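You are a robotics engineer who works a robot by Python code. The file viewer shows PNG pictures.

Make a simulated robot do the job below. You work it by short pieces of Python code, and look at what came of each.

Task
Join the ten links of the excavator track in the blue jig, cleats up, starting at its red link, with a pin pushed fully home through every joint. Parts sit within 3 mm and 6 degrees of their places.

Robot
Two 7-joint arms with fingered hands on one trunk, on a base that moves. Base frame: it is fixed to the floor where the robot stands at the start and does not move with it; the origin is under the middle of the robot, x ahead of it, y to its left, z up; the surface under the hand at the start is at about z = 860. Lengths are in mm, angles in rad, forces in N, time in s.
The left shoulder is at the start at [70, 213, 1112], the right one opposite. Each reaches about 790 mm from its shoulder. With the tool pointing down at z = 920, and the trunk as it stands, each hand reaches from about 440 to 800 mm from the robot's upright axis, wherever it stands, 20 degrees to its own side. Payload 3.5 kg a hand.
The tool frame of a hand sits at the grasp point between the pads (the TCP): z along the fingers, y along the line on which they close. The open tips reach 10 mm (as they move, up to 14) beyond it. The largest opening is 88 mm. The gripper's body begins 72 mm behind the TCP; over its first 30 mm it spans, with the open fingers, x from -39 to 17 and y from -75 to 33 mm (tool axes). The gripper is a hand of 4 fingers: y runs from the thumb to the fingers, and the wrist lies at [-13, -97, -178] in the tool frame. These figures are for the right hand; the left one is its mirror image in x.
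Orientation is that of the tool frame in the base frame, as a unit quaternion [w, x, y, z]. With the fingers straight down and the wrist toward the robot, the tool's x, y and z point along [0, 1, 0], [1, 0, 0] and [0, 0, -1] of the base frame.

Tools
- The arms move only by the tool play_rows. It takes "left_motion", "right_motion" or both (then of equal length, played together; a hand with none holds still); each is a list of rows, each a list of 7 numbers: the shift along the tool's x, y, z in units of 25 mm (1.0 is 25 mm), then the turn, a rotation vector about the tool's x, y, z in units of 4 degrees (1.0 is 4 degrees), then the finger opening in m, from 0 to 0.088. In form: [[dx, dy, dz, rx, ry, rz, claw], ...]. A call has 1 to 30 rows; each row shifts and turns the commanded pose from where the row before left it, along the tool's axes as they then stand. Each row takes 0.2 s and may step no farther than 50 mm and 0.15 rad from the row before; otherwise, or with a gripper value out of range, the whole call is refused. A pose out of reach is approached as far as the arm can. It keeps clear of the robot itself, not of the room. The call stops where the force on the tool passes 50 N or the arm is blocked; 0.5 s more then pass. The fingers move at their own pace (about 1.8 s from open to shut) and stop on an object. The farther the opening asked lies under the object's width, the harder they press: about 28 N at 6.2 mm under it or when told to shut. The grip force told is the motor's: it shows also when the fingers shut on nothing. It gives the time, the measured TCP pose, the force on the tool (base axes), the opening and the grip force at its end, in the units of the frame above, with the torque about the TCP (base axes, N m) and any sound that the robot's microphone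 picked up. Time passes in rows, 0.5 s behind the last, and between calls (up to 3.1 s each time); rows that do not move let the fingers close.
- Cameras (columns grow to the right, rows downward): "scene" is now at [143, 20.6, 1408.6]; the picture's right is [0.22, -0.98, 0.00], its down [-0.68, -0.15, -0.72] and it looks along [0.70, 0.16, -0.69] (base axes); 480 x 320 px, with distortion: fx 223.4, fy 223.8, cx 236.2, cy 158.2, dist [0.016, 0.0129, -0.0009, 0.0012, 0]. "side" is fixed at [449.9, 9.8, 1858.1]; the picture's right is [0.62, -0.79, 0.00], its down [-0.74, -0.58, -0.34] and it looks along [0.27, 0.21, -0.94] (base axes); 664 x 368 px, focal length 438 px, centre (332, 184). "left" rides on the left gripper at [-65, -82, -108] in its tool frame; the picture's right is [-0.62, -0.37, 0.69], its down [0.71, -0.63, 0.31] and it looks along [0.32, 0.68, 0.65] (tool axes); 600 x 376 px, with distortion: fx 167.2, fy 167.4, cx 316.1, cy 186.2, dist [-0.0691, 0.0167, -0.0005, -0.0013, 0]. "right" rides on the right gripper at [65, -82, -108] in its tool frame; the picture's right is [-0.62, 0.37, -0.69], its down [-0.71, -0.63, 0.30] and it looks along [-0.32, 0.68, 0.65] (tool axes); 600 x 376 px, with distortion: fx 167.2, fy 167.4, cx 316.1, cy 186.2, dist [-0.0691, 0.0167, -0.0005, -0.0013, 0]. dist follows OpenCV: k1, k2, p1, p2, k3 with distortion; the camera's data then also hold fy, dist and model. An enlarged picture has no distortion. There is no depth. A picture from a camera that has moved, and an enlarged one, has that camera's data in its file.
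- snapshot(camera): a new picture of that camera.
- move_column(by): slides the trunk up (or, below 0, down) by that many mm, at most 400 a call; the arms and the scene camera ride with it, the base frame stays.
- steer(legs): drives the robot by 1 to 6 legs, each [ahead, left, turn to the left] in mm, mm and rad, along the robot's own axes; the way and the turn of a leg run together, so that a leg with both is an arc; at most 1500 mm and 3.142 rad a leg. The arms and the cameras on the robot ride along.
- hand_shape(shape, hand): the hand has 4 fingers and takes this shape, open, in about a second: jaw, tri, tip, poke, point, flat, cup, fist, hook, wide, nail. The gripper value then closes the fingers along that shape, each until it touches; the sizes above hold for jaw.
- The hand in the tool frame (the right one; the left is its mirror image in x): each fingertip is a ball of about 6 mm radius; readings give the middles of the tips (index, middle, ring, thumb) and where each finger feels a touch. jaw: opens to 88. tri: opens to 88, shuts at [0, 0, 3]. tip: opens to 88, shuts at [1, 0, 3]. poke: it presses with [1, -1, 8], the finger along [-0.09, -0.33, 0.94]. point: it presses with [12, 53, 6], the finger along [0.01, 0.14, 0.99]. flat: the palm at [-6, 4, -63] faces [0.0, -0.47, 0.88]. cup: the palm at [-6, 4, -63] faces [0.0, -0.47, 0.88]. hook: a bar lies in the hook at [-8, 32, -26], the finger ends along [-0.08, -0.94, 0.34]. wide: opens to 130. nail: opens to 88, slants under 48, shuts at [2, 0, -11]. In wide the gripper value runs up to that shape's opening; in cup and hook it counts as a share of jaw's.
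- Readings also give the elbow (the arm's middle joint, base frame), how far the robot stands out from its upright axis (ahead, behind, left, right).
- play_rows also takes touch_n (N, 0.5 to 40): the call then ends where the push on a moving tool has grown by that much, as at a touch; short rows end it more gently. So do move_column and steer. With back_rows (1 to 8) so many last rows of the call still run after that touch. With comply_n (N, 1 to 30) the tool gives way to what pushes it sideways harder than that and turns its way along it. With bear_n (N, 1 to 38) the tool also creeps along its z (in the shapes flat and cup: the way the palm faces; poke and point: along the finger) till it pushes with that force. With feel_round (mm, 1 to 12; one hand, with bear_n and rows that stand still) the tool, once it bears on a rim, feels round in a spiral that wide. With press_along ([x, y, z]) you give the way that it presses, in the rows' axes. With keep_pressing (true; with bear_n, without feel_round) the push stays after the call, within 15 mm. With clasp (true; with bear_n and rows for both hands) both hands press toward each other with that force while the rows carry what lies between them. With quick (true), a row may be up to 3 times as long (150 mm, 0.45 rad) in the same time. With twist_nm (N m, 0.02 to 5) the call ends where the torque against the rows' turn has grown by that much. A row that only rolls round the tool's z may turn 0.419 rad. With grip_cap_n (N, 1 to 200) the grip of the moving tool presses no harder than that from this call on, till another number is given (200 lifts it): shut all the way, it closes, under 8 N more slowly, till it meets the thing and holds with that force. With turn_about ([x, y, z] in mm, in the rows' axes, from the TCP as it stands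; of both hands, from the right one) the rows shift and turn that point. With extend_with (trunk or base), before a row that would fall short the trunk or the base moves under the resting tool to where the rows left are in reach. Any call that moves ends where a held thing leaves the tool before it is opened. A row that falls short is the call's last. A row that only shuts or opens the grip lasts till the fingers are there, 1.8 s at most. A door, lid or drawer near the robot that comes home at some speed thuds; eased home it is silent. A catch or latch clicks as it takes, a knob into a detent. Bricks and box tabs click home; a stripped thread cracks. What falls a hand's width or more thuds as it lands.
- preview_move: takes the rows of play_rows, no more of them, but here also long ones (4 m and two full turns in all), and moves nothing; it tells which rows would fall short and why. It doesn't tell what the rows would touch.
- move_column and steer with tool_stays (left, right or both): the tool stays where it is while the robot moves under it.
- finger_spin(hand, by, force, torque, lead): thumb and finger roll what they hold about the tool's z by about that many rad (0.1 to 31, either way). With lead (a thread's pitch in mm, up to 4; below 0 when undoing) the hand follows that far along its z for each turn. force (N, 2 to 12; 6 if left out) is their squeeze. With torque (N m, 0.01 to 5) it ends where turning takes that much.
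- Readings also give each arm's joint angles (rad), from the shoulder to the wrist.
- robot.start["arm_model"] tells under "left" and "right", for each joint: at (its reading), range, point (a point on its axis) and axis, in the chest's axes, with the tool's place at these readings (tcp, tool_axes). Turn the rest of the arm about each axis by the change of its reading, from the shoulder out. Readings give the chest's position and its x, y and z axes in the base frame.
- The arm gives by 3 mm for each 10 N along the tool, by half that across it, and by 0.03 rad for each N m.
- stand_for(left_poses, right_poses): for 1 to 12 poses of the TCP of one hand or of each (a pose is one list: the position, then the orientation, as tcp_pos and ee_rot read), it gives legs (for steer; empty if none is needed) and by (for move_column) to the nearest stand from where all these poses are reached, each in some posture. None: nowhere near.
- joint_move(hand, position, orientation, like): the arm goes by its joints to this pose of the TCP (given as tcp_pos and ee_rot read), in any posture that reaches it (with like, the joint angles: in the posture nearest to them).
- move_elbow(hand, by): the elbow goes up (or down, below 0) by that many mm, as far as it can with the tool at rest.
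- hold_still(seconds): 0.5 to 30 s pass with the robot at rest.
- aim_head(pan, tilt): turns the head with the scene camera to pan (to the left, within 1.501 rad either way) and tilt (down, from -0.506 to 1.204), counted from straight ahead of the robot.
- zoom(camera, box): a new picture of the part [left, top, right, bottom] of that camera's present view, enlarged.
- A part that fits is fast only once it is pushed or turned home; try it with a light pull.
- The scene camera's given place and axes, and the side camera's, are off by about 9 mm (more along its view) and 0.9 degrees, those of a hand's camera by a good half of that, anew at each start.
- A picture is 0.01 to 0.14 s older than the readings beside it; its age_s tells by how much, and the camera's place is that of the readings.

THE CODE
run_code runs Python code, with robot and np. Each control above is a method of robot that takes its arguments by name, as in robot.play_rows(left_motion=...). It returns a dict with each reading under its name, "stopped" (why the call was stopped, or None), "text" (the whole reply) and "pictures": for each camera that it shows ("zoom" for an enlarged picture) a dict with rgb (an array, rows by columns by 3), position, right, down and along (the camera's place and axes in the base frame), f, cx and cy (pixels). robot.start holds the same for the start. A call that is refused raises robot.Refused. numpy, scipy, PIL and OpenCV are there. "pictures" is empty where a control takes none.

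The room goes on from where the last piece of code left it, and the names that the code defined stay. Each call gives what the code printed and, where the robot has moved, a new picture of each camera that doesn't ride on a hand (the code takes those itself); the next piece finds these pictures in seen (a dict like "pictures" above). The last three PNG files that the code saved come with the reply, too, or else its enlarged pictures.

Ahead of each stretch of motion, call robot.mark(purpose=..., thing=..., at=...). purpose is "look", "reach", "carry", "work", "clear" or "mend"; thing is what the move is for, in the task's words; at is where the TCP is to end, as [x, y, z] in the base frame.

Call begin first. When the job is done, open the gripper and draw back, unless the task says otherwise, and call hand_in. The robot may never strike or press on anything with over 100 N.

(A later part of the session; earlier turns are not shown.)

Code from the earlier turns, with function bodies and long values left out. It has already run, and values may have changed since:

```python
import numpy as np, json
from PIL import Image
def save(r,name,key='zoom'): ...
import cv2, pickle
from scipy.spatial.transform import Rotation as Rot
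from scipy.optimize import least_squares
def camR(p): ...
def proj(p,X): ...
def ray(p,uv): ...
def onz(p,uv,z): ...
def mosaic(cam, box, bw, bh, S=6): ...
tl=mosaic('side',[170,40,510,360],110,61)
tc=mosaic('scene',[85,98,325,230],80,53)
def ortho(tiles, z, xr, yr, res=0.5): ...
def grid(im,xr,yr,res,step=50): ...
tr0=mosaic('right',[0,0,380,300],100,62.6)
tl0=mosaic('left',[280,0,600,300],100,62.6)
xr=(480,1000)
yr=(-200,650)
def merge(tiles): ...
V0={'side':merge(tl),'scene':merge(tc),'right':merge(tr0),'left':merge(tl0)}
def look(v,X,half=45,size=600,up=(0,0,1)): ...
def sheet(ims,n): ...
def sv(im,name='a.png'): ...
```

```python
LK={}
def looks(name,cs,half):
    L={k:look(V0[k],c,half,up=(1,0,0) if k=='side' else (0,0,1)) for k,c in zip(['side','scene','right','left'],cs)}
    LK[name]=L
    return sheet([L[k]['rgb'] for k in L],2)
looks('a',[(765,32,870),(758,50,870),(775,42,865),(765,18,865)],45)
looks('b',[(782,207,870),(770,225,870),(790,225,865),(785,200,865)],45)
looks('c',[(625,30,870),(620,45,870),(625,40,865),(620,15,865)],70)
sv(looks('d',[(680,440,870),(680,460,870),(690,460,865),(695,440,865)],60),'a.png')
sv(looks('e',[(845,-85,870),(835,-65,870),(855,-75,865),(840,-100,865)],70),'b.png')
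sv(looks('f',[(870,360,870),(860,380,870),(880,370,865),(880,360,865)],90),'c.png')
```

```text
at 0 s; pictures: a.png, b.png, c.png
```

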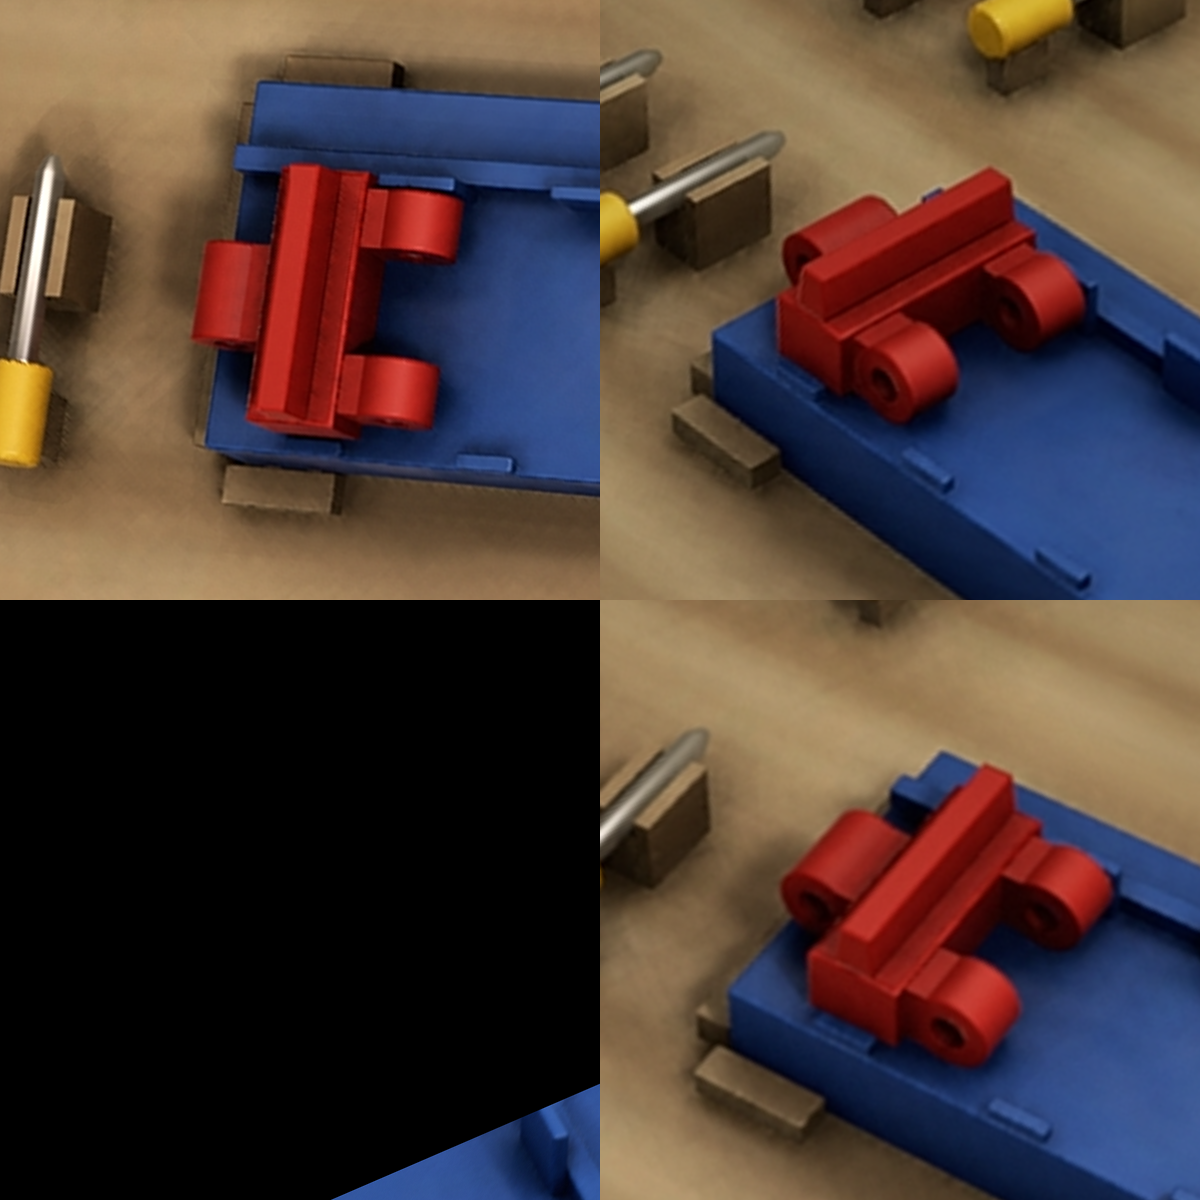

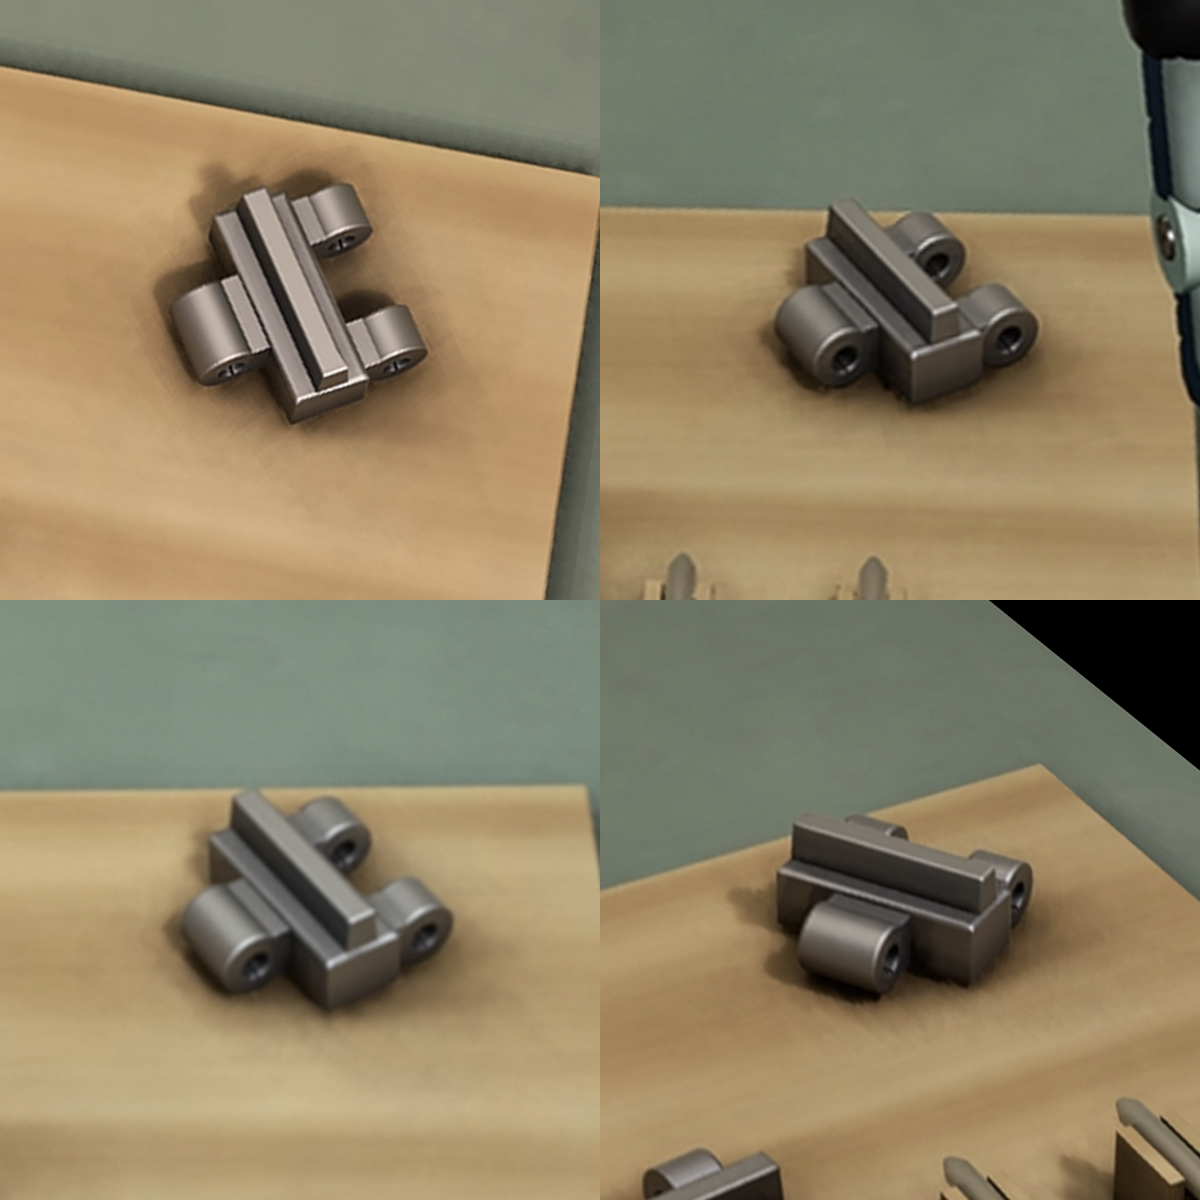

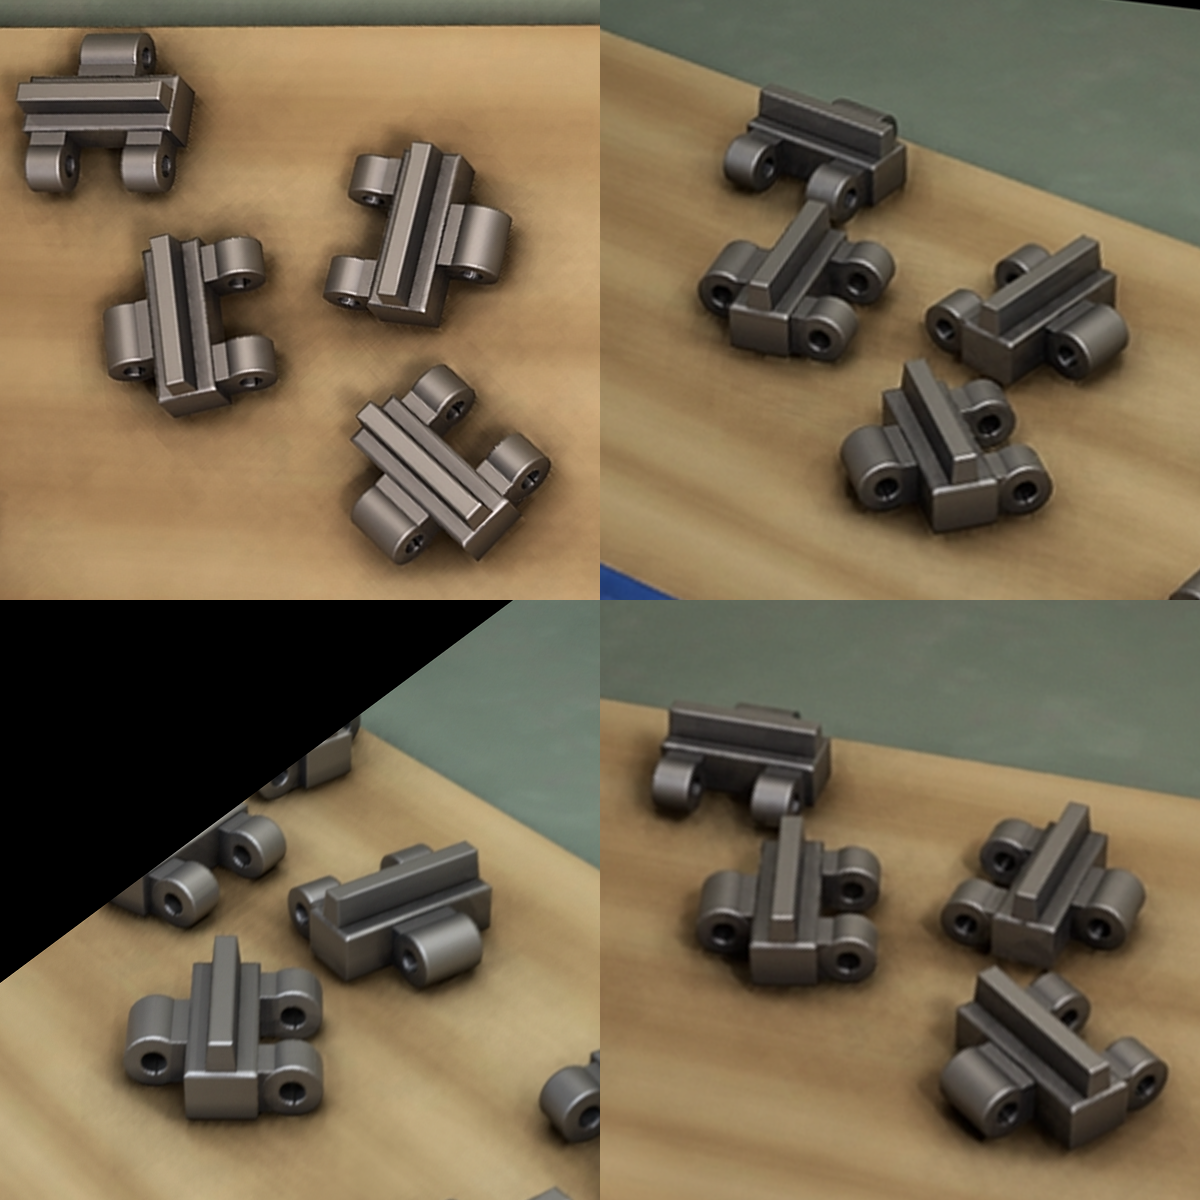

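```python
order=['side','scene','right','left']; off={'side':(0,0),'scene':(600,0),'right':(0,600),'left':(600,600)}
picks=[
('b','cl',[(223,427),(795,316),(148,900),(884,951)]),('b','cl',[(262,430),(829,322),(178,917),(924,951)]),
('b','cl',[(283,119),(948,130),(402,743),(880,726)]),('b','cl',[(321,122),(981,139),(428,760),(919,726)]),
('b','hole',[(383,465),(925,432),(259,1056),(1031,1028)]),('b','bot',[(329,485),(864,453),(203,1061),(969,1074)]),
('e','cl',[(323,376),(932,311),(349,924),(979,874)]),('e','cl',[(346,370),(958,308),(375,917),(995,864)]),
('e','cl',[(239,194),(830,204),(233,795),(793,824)]),('e','cl',[(265,187),(853,199),(254,787),(805,814)]),
('e','hole',[(231,368),(845,358),(257,964),(891,961)]),('e','bot',[None,None,(586,786),(1040,763)]),
('f','cl',[(468,516),(953,459),(210,1045),(1087,1073)]),('f','cl',[(483,503),(974,455),(234,1045),(1106,1066)]),
('f','cl',[(355,416),(904,363),(216,937),(978,973)]),('f','cl',[(370,401),(924,359),(237,937),(996,966)]),
('f','cl',[(377,292),(982,305),(328,889),(1016,891)]),('f','cl',[(395,296),(998,312),(338,899),(1035,894)]),('f','cl',[(430,144),(1098,240),(476,850),(1088,805)]),
('f','cl',[(17,100),(760,92),None,(671,709)]),('f','cl',[(160,100),(882,128),None,(815,723)]),
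('d','jig',[(207,446),(714,331),None,(729,989)]),('d','jig',[(259,82),None,None,(941,750)]),
('d','red',[(286,164),(991,167),None,(986,764)]),('d','red',[(319,166),(1010,179),None,(1011,774)]),
('c','jig',[(249,468),(823,419),(187,1021),(986,1002)]),('c','jig',[(298,154),(890,181),(343,745),(789,808)]),
]
obs=[]
for i,(s,kind,pp) in enumerate(picks):
    for k,p in zip(order,pp):
        if p is None: continue
        d=ray(LK[s][k],[(p[0]-off[k][0],p[1]-off[k][1])])[0]
        obs.append((i,k,proj(V0[k],V0[k]['position']+d*500)[0]))
def corr(v,c):
    # c: 6 corrections in the camera's own axes (mm, rad)
    R=camR(v); w=dict(v); w['position']=v['position']+np.array(c[:3])@R
    R2=Rot.from_rotvec(c[3:6]).as_matrix().T@R
    w['right'],w['down'],w['along']=R2
    return w
kinds=['cl','hole','bot','jig','red']
sig={'side':[6,6,12,.01,.01,.01],'scene':[6,6,12,.01,.01,.01],'right':[3.5,3.5,5,.006,.006,.006],'left':[3.5,3.5,5,.006,.006,.006]}
def unpack(x):
    C={k:x[6*j:6*j+6] for j,k in enumerate(order)}; z=dict(zip(kinds,x[24:29]))
    P=np.c_[x[29:].reshape(-1,2),[z[p[1]] for p in picks]]
    return C,z,P
def res(x):
    C,z,P=unpack(x); W={k:corr(V0[k],C[k]) for k in order}
    r=[(proj(W[k],P[i])[0]-uv)/0.7 for i,k,uv in obs]
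    return np.concatenate(r+[C[k]/np.array(sig[k]) for k in order])
x0=np.zeros(29+2*len(picks)); x0[24:29]=[885,868,860,878,900]
for i,k,uv in obs: x0[29+2*i:31+2*i]=onz(V0[k],[uv],875)[0,:2]
s=least_squares(res,x0,loss='soft_l1',x_scale='jac')
C0,z0,P0=unpack(s.x); np.set_printoptions(precision=3,suppress=True,linewidth=160)
print(C0,z0); print(P0); print(np.sqrt(np.mean(s.fun[:-24]**2))*0.7)
W0={k:corr(V0[k],C0[k]) for k in order}
xr=(470,1000);yr=(-170,650)
sv(grid(ortho([W0['side']],z0['cl'],xr,yr,0.6),xr,yr,0.6))
```

```text
{'side': array([-4.953, -1.765,  3.867, -0.007, -0.005,  0.005]), 'scene': array([11.918, -5.321, -0.654, -0.001,  0.002,  0.006]), 'right': array([-1.123,  6.029, -1.279, -0.004, -0.005,  0.004]), 'left': array([-2.08 , -0.144,  3.614, -0.009,  0.   , -0.009])} {'cl': np.float64(895.8504016241175), 'hole': np.float64(879.2618148825984), 'bot': np.float64(873.3558326450906), 'jig': np.float64(893.1362588272983), 'red': np.float64(918.566508829379)}
[[ 743.854  217.825  895.85 ]
 [ 743.228  212.289  895.85 ]
 [ 790.729  208.865  895.85 ]
 [ 789.803  203.446  895.85 ]
 [ 741.776  197.527  879.262]
 [ 740.916  206.706  873.356]
 [ 804.399  -81.33   895.85 ]
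 [ 805.699  -86.823  895.85 ]
 [ 847.833  -62.875  895.85 ]
 [ 849.782  -68.212  895.85 ]
 [ 811.509  -62.147  879.262]
 [ 862.727 -148.991  873.356]
 [ 775.905  305.151  895.85 ]
 [ 779.582  300.465  895.85 ]
 [ 810.292  337.303  895.85 ]
 [ 814.07   333.049  895.85 ]
 [ 847.234  330.59   895.85 ]
 [ 845.399  325.163  895.85 ]
 [ 891.129  313.66   895.85 ]
 [ 925.827  445.27   895.85 ]
 [ 918.958  398.581  895.85 ]
 [ 638.249  454.041  893.136]
 [ 709.849  442.559  893.136]
 [ 686.439  424.983  918.567]
 [ 685.319  418.977  918.567]
 [ 572.751   47.271  893.136]
 [ 644.521   36.118  893.136]]
0.682371295758239
at 0 s; pictures: a.png
```

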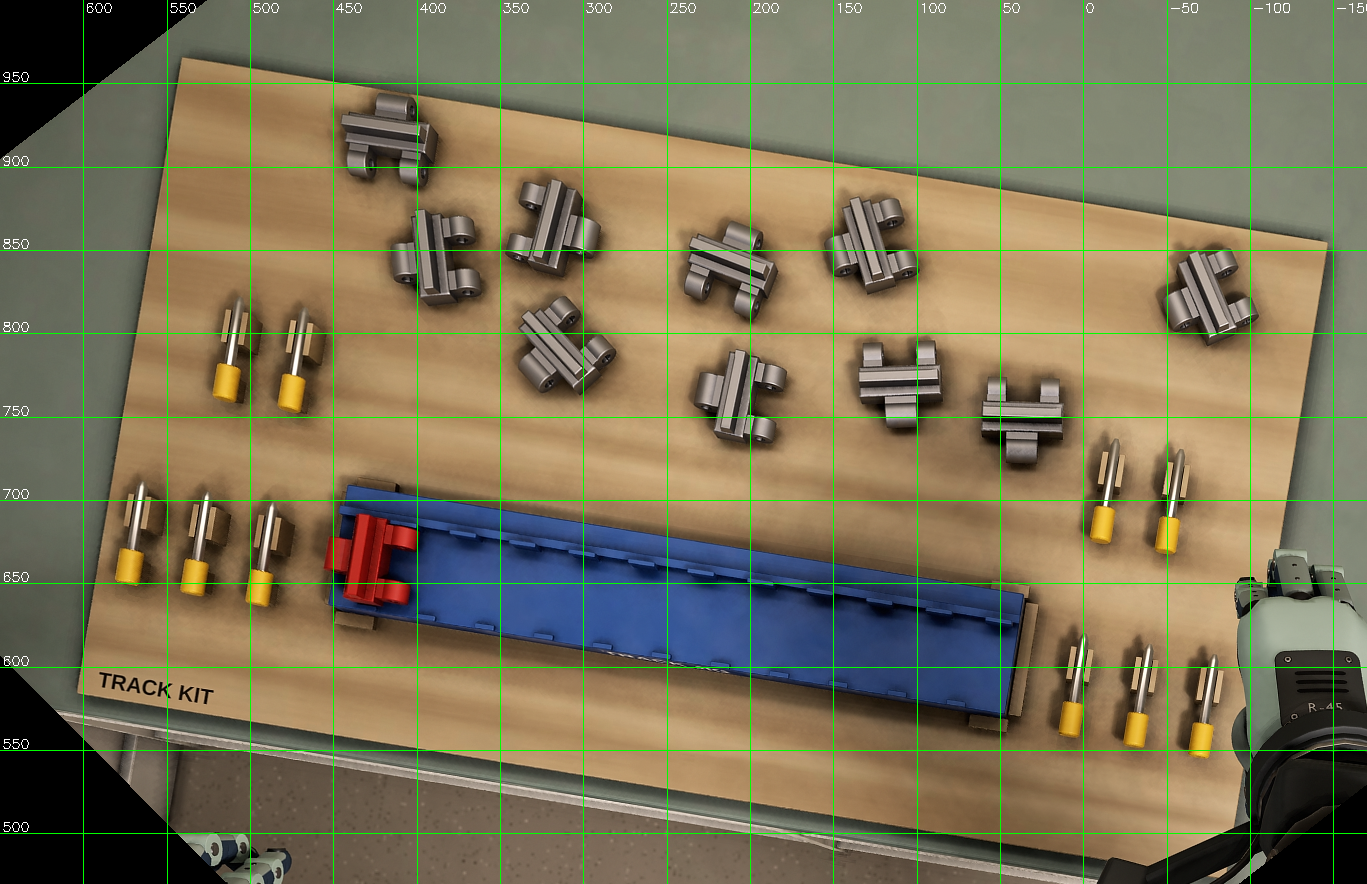

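```python
AM=robot.start['arm_model']
def rotm(ax,a):
    x,y,z=ax; K=np.array([[0,-z,y],[z,0,-x],[-y,x,0]]); return np.eye(3)+np.sin(a)*K+(1-np.cos(a))*K@K
ARM={}
for h in AM:
    m=AM[h]; ax=np.array(m['axis']); ax/=np.linalg.norm(ax,axis=1)[:,None]
    Rt=np.array(m['tool_axes']).T; U,_,Vt=np.linalg.svd(Rt)
    ARM[h]=dict(at=np.array(m['at']),lo=np.array(m['range'])[:,0],hi=np.array(m['range'])[:,1],pt=np.array(m['point']),ax=ax,tcp=np.array(m['tcp']),Rt=U@Vt)
def fk(h,q):
    m=ARM[h]; R=np.eye(3); t=np.zeros(3); P=[];A=[]
    for i in range(7):
        P.append(R@m['pt'][i]+t); A.append(R@m['ax'][i])
        Ri=rotm(m['ax'][i],q[i]-m['at'][i]); t=R@(m['pt'][i]-Ri@m['pt'][i])+t; R=R@Ri
    return R@m['tcp']+t,R@m['Rt'],np.array(P),np.array(A)
def ik(h,p,R,q0,it=60,mar=0.03):
    m=ARM[h]; q=np.array(q0,float)
    for k in range(it):
        x,Rx,P,A=fk(h,q); e=np.r_[(p-x)/300,Rot.from_matrix(R@Rx.T).as_rotvec()]
        if np.linalg.norm(e)<1e-3: return q,True
        J=np.r_[np.cross(A,x-P).T/300,A.T]
        w=np.ones(7)
        for _ in range(2):
            Jw=J*w; dq=w*(Jw.T@np.linalg.solve(Jw@Jw.T+1e-3*np.eye(6),e))
            bad=((q<=m['lo']+mar+1e-6)&(dq<0))|((q>=m['hi']-mar-1e-6)&(dq>0))
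            if not bad.any(): break
            w[bad]=0
        s=np.abs(dq).max(); dq*=min(1,0.3/max(s,1e-9)); q=np.clip(q+dq,m['lo']+mar,m['hi']-mar)
    return q,False
def Rdown(phi):
    y=np.array([np.cos(phi),np.sin(phi),0]); z=np.array([0,0,-1.]); return np.c_[np.cross(y,z),y,z]
def yawrange(h,p):
    q=ARM[h]['at']; x0=fk(h,q)[0]; s=1 if h=='right' else -1
    ph0=s*np.radians(30)
    for t in np.linspace(0,1,8): q,ok=ik(h,x0+(p-x0)*t,Rdown(ph0*t),q)
    if not ok: return None
    out=[]
    for d in (-1,1):
        qq=q; ph=ph0
        while abs(ph)<4.5:
            q2,ok=ik(h,p,Rdown(ph+d*0.1),qq,it=30)
            if not ok: break
            qq=q2; ph+=d*0.1
        out.append(int(np.degrees(ph)))
    return out
import time; t=time.time()
for dz in (-215,-340):
  print('tcp z rel chest',dz)
  for x in (330,400,480,560,620,680):
    print(x,[(y,yawrange('right',np.array([x,y,dz],float))) for y in (180,0,-150,-300)])
print(time.time()-t)
```

```text
tcp z rel chest -215
330 [(180, [29, 156]), (0, None), (-150, None), (-300, None)]
400 [(180, [18, 144]), (0, [-50, 196]), (-150, [12, 201]), (-300, [-227, 196])]
480 [(180, [12, 121]), (0, [-50, 213]), (-150, [-124, 213]), (-300, [-245, 219])]
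560 [(180, [18, 81]), (0, [-44, 133]), (-150, [-90, 161]), (-300, [-170, 133])]
620 [(180, None), (0, [-61, 93]), (-150, [-67, 104]), (-300, [-118, 87])]
680 [(180, None), (0, [-10, 58]), (-150, [-67, 64]), (-300, [-78, 52])]
tcp z rel chest -340
330 [(180, [24, 144]), (0, [-4, 196]), (-150, [29, 190]), (-300, [-10, 184])]
400 [(180, [12, 133]), (0, [-33, 190]), (-150, [-210, 196]), (-300, [-239, 196])]
480 [(180, [-10, 110]), (0, [-44, 190]), (-150, [-227, 219]), (-300, [-250, 224])]
560 [(180, [12, 64]), (0, [-78, 115]), (-150, [-84, 133]), (-300, [-147, 110])]
620 [(180, None), (0, [-55, 81]), (-150, [-67, 87]), (-300, [-101, 70])]
680 [(180, None), (0, [1, 41]), (-150, [-55, 52]), (-300, [-67, 35])]
3.338961601257324
at 0 s; pictures: none, as the robot has not moved
```

```python
pl=robot.zoom(camera='left',box=[380,120,600,376])['pictures']['zoom']
pr=robot.zoom(camera='right',box=[0,120,260,376])['pictures']['zoom']
sv(cv2.resize(pl['rgb'],None,fx=2,fy=2),'a.png'); sv(cv2.resize(pr['rgb'],None,fx=2,fy=2),'b.png')
sn={k:robot.snapshot(camera=k)['pictures'][k] for k in ['left','right','scene','side']}
xr=(-100,1000);yr=(-600,900)
sv(sheet([grid(ortho([sn[k]],0,xr,yr,2),xr,yr,2,100) for k in sn],2),'c.png')
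```

```text
at 0 s; pictures: a.png, b.png, c.png
```

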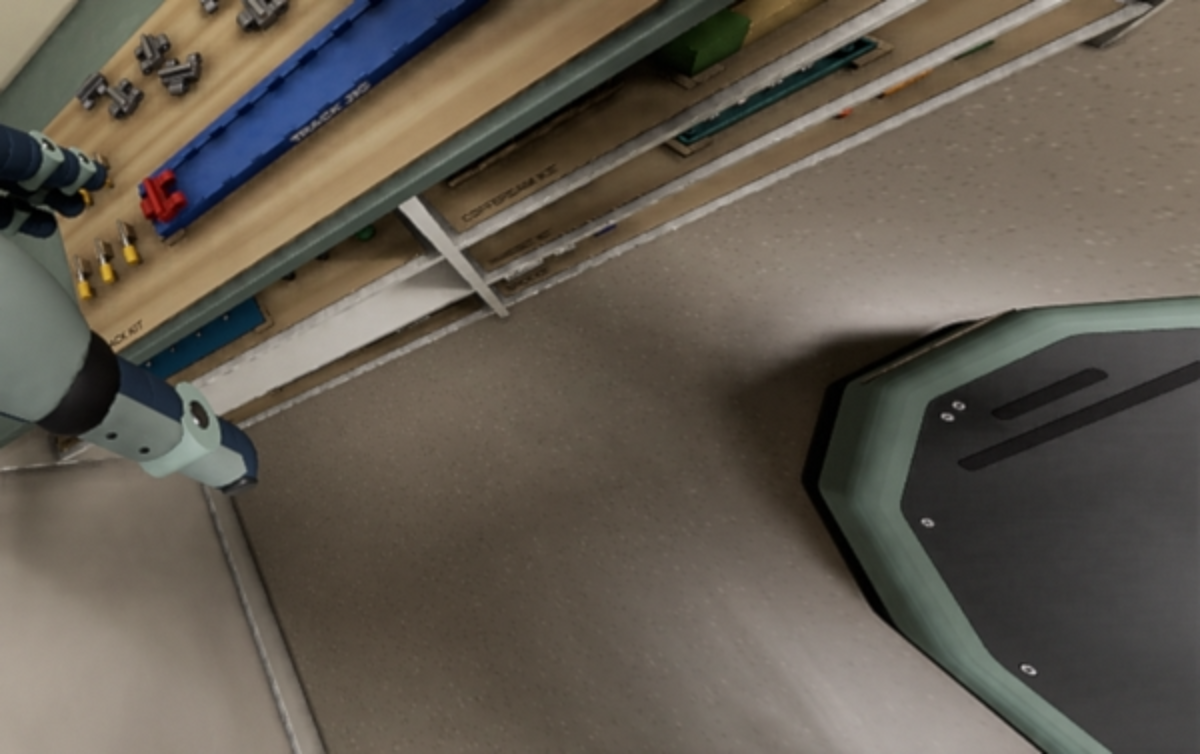

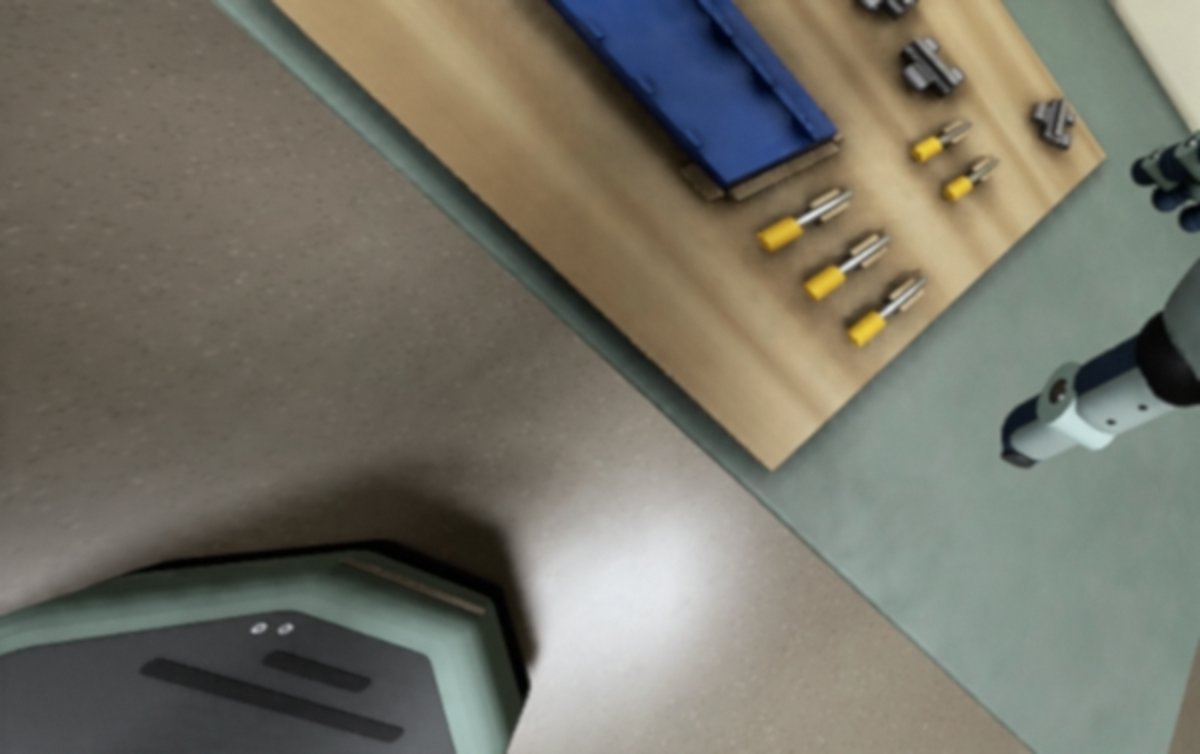

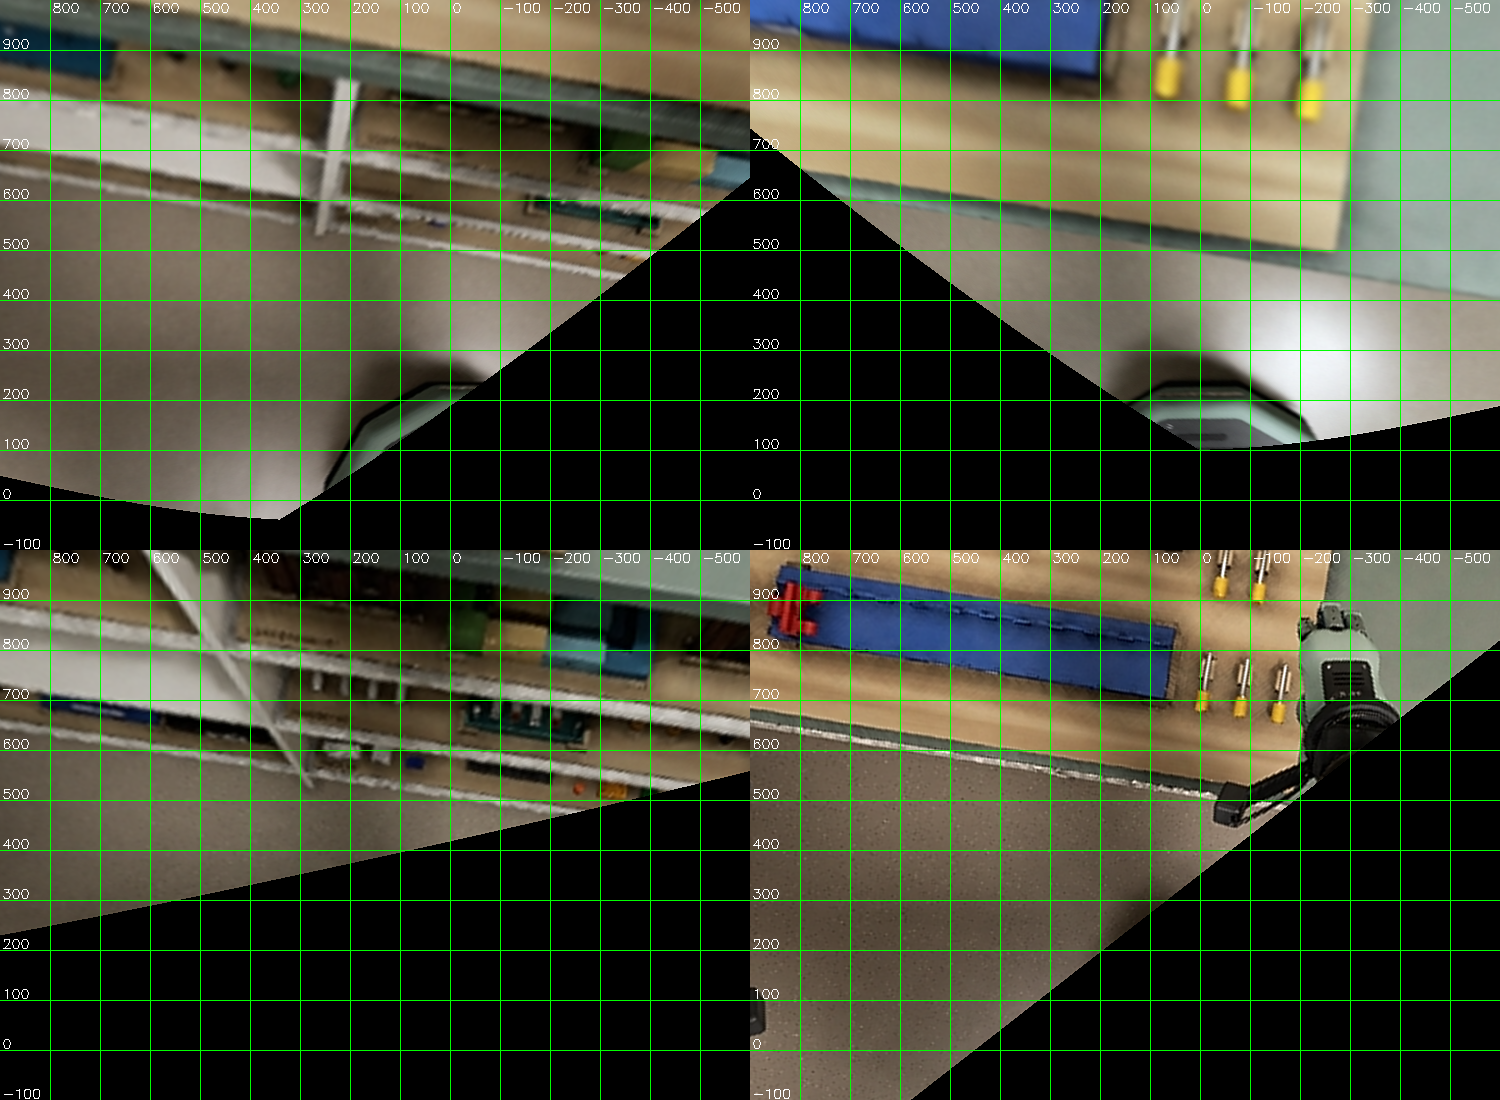

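```python
def q2R(q): return Rot.from_quat([q[1],q[2],q[3],q[0]]).as_matrix()
def R2q(R):
    q=Rot.from_matrix(R).as_quat(); return [q[3],q[0],q[1],q[2]]
def pose(r,h): return np.array(r[h+'_tcp_pos'],float),q2R(r[h+'_ee_rot'])
def torows(p,R,path):
    rows=[]
    for (p2,R2,w) in path:
        d=R.T@(p2-p)/25; rv=Rot.from_matrix(R.T@R2).as_rotvec()/np.radians(4)
        rows.append([float(x) for x in d]+[float(x) for x in rv]+[float(w)]); p,R=p2,R2
    return rows
def Rt(phi,lean=0,pitch=0):
    return Rdown(np.radians(phi))@rotm((0,1,0),np.radians(lean))@rotm((1,0,0),np.radians(pitch))
def prev(h,ws,r=None):
    p,R=pose(r or robot.start,h)
    rows=torows(p,R,[(np.array(w[0],float),Rt(*w[1:]),0.05) for w in ws])
    return robot.preview_move(**{h+'_motion':rows})['text']
print(prev('left',[((588,178,960),15),((588,178,884),15),((500,160,960),5),((405,154,905),0),((405,154,960),0),((372,250,960),-90),((372,250,895),-90),((372,250,960),-90),((322,172,900),-90),((372,172,900),-90)]))
print(prev('left',[((655,217,960),-89),((655,217,884),-89)]))
print(prev('left',[((655,217,960),-89,20),((655,217,884),-89,20),((405,118,960),0,20),((405,118,905),0,20)]))
print(prev('left',[((655,217,960),-89,-20),((655,217,884),-89,-20),((405,118,960),0,-20),((405,118,905),0,-20)]))
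print(prev('left',[((617,112,960),-10),((617,112,884),-10),((617,112,960),-10),((480,100,960),-95),((405,82,960),-180),((405,82,905),-180)]))
print(prev('left',[((611,0,960),-103),((611,0,884),-103)]))
print(prev('left',[((545,97,960),52),((545,97,884),52),((545,97,960),52),((405,10,905),0),((405,10,960),0),((322,28,900),-90)]))
```

```text
every row is in reach
left fingertips at the last pose, as now bent (base frame): [[366.0, 124.0, 899.0], [380.0, 123.0, 898.0], [394.0, 123.0, 901.0], [371.0, 223.0, 900.0]]
left hand would fall short: row 1, 2 (row 1: the arm would meet the robot's body; short by 30.0 mm and 0.14 rad; no clear posture reaches the last pose from here; it does with the base 100.0 mm ahead and 0.0 to the left; it does with the tool turned by [0.384, -0.367, 0.0] rad about the base axes; with extend_with the robot looks for a place from which the rows are in reach)
left fingertips at the last pose, as now bent (base frame): [[650.0, 169.0, 883.0], [664.0, 168.0, 882.0], [678.0, 169.0, 885.0], [653.0, 268.0, 884.0]]
every row is in reach
left fingertips at the last pose, as now bent (base frame): [[453.0, 115.0, 903.0], [454.0, 128.0, 907.0], [454.0, 140.0, 914.0], [354.0, 119.0, 905.0]]
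left hand would fall short: row 1, 2, 3 (row 1: the arm would meet the robot's body; short by 80.0 mm and 0.367 rad; another posture of the arm reaches the last pose; with extend_with the robot looks for a place from which the rows are in reach)
left fingertips at the last pose, as now bent (base frame): [[453.0, 113.0, 906.0], [454.0, 126.0, 900.0], [454.0, 140.0, 898.0], [354.0, 118.0, 905.0]]
every row is in reach
left fingertips at the last pose, as now bent (base frame): [[356.0, 88.0, 904.0], [355.0, 74.0, 903.0], [355.0, 60.0, 906.0], [455.0, 83.0, 905.0]]
left hand would fall short: row 1 (row 1: the arm would meet the robot's body; short by 8.0 mm and 0.035 rad; another posture of the arm reaches the last pose; with extend_with the robot looks for a place from which the rows are in reach)
left fingertips at the last pose, as now bent (base frame): [[595.0, -45.0, 883.0], [608.0, -50.0, 882.0], [622.0, -53.0, 885.0], [622.0, 50.0, 884.0]]
left hand would fall short: row 1, 2, 3, 4, 5, 6 (row 1: the arm would meet the robot's body; short by 309.0 mm and 0.803 rad; another posture of the arm reaches the last pose; with extend_with the robot looks for a place from which the rows are in reach)
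left fingertips at the last pose, as now bent (base frame): [[317.0, -20.0, 899.0], [331.0, -21.0, 898.0], [345.0, -21.0, 901.0], [321.0, 79.0, 900.0]]
at 0 s; pictures: scene, side
```

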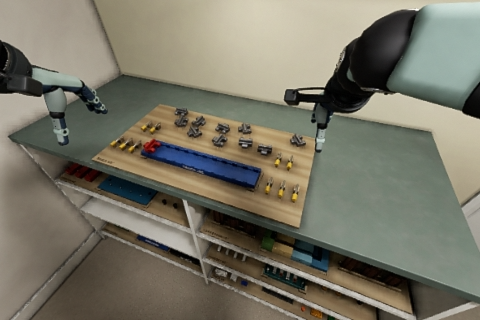

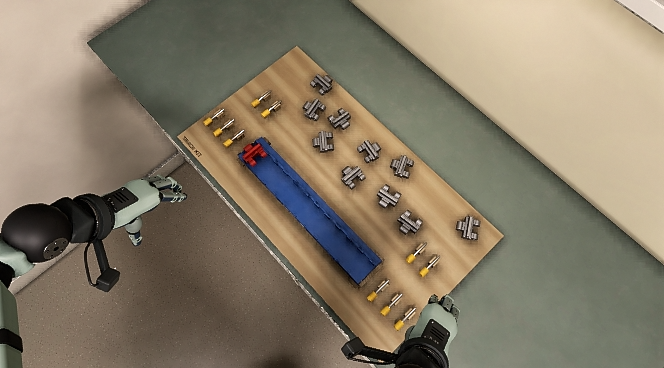

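```python
def pv(h,ws): print(prev(h,ws).split('\n')[0])
pv('left',[((500,100,1000),-50),((611,0,960),-103,20),((611,0,884),-103,20),((611,0,960),-103,20),((405,46,960),0,20),((405,46,905),0,20),((405,46,960),0,20),((495,250,960),-90),((495,250,895),-90),((322,64,960),-90),((322,64,900),-90)])
pv('left',[((500,100,1000),-20),((535,-14,960),-2),((535,-14,884),-2),((535,-14,960),-2),((405,10,960),0),((405,10,905),0),((405,10,960),0),((495,290,960),-90),((495,290,895),-90),((322,28,960),-90),((322,28,900),-90)])
pv('right',[((500,-50,1000),30),((545,97,960),52),((545,97,884),52),((545,97,960),52),((405,-26,960),0),((405,-26,905),0),((405,-26,960),0),((372,-250,960),90),((372,-250,895),90),((322,-8,960),90),((322,-8,900),90)])
for w in [((634,-78),29),((554,-113),100),((545,-188),99),((639,-286),32)]:
  for v in (-62,-170):
    pv('right',[((w[0][0],w[0][1],960),w[1]),((w[0][0],w[0][1],884),w[1]),((w[0][0],w[0][1],960),w[1]),((405,v,960),0),((405,v,905),0),((405,v,960),0),((372,-330,960),90),((372,-330,895),90),((322,v+18,960),90),((322,v+18,900),90)])
```

```text
every row is in reach
every row is in reach
every row is in reach
every row is in reach
every row is in reach
every row is in reach
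every row is in reach
every row is in reach
every row is in reach
every row is in reach
every row is in reach
at 0 s; pictures: scene, side
```

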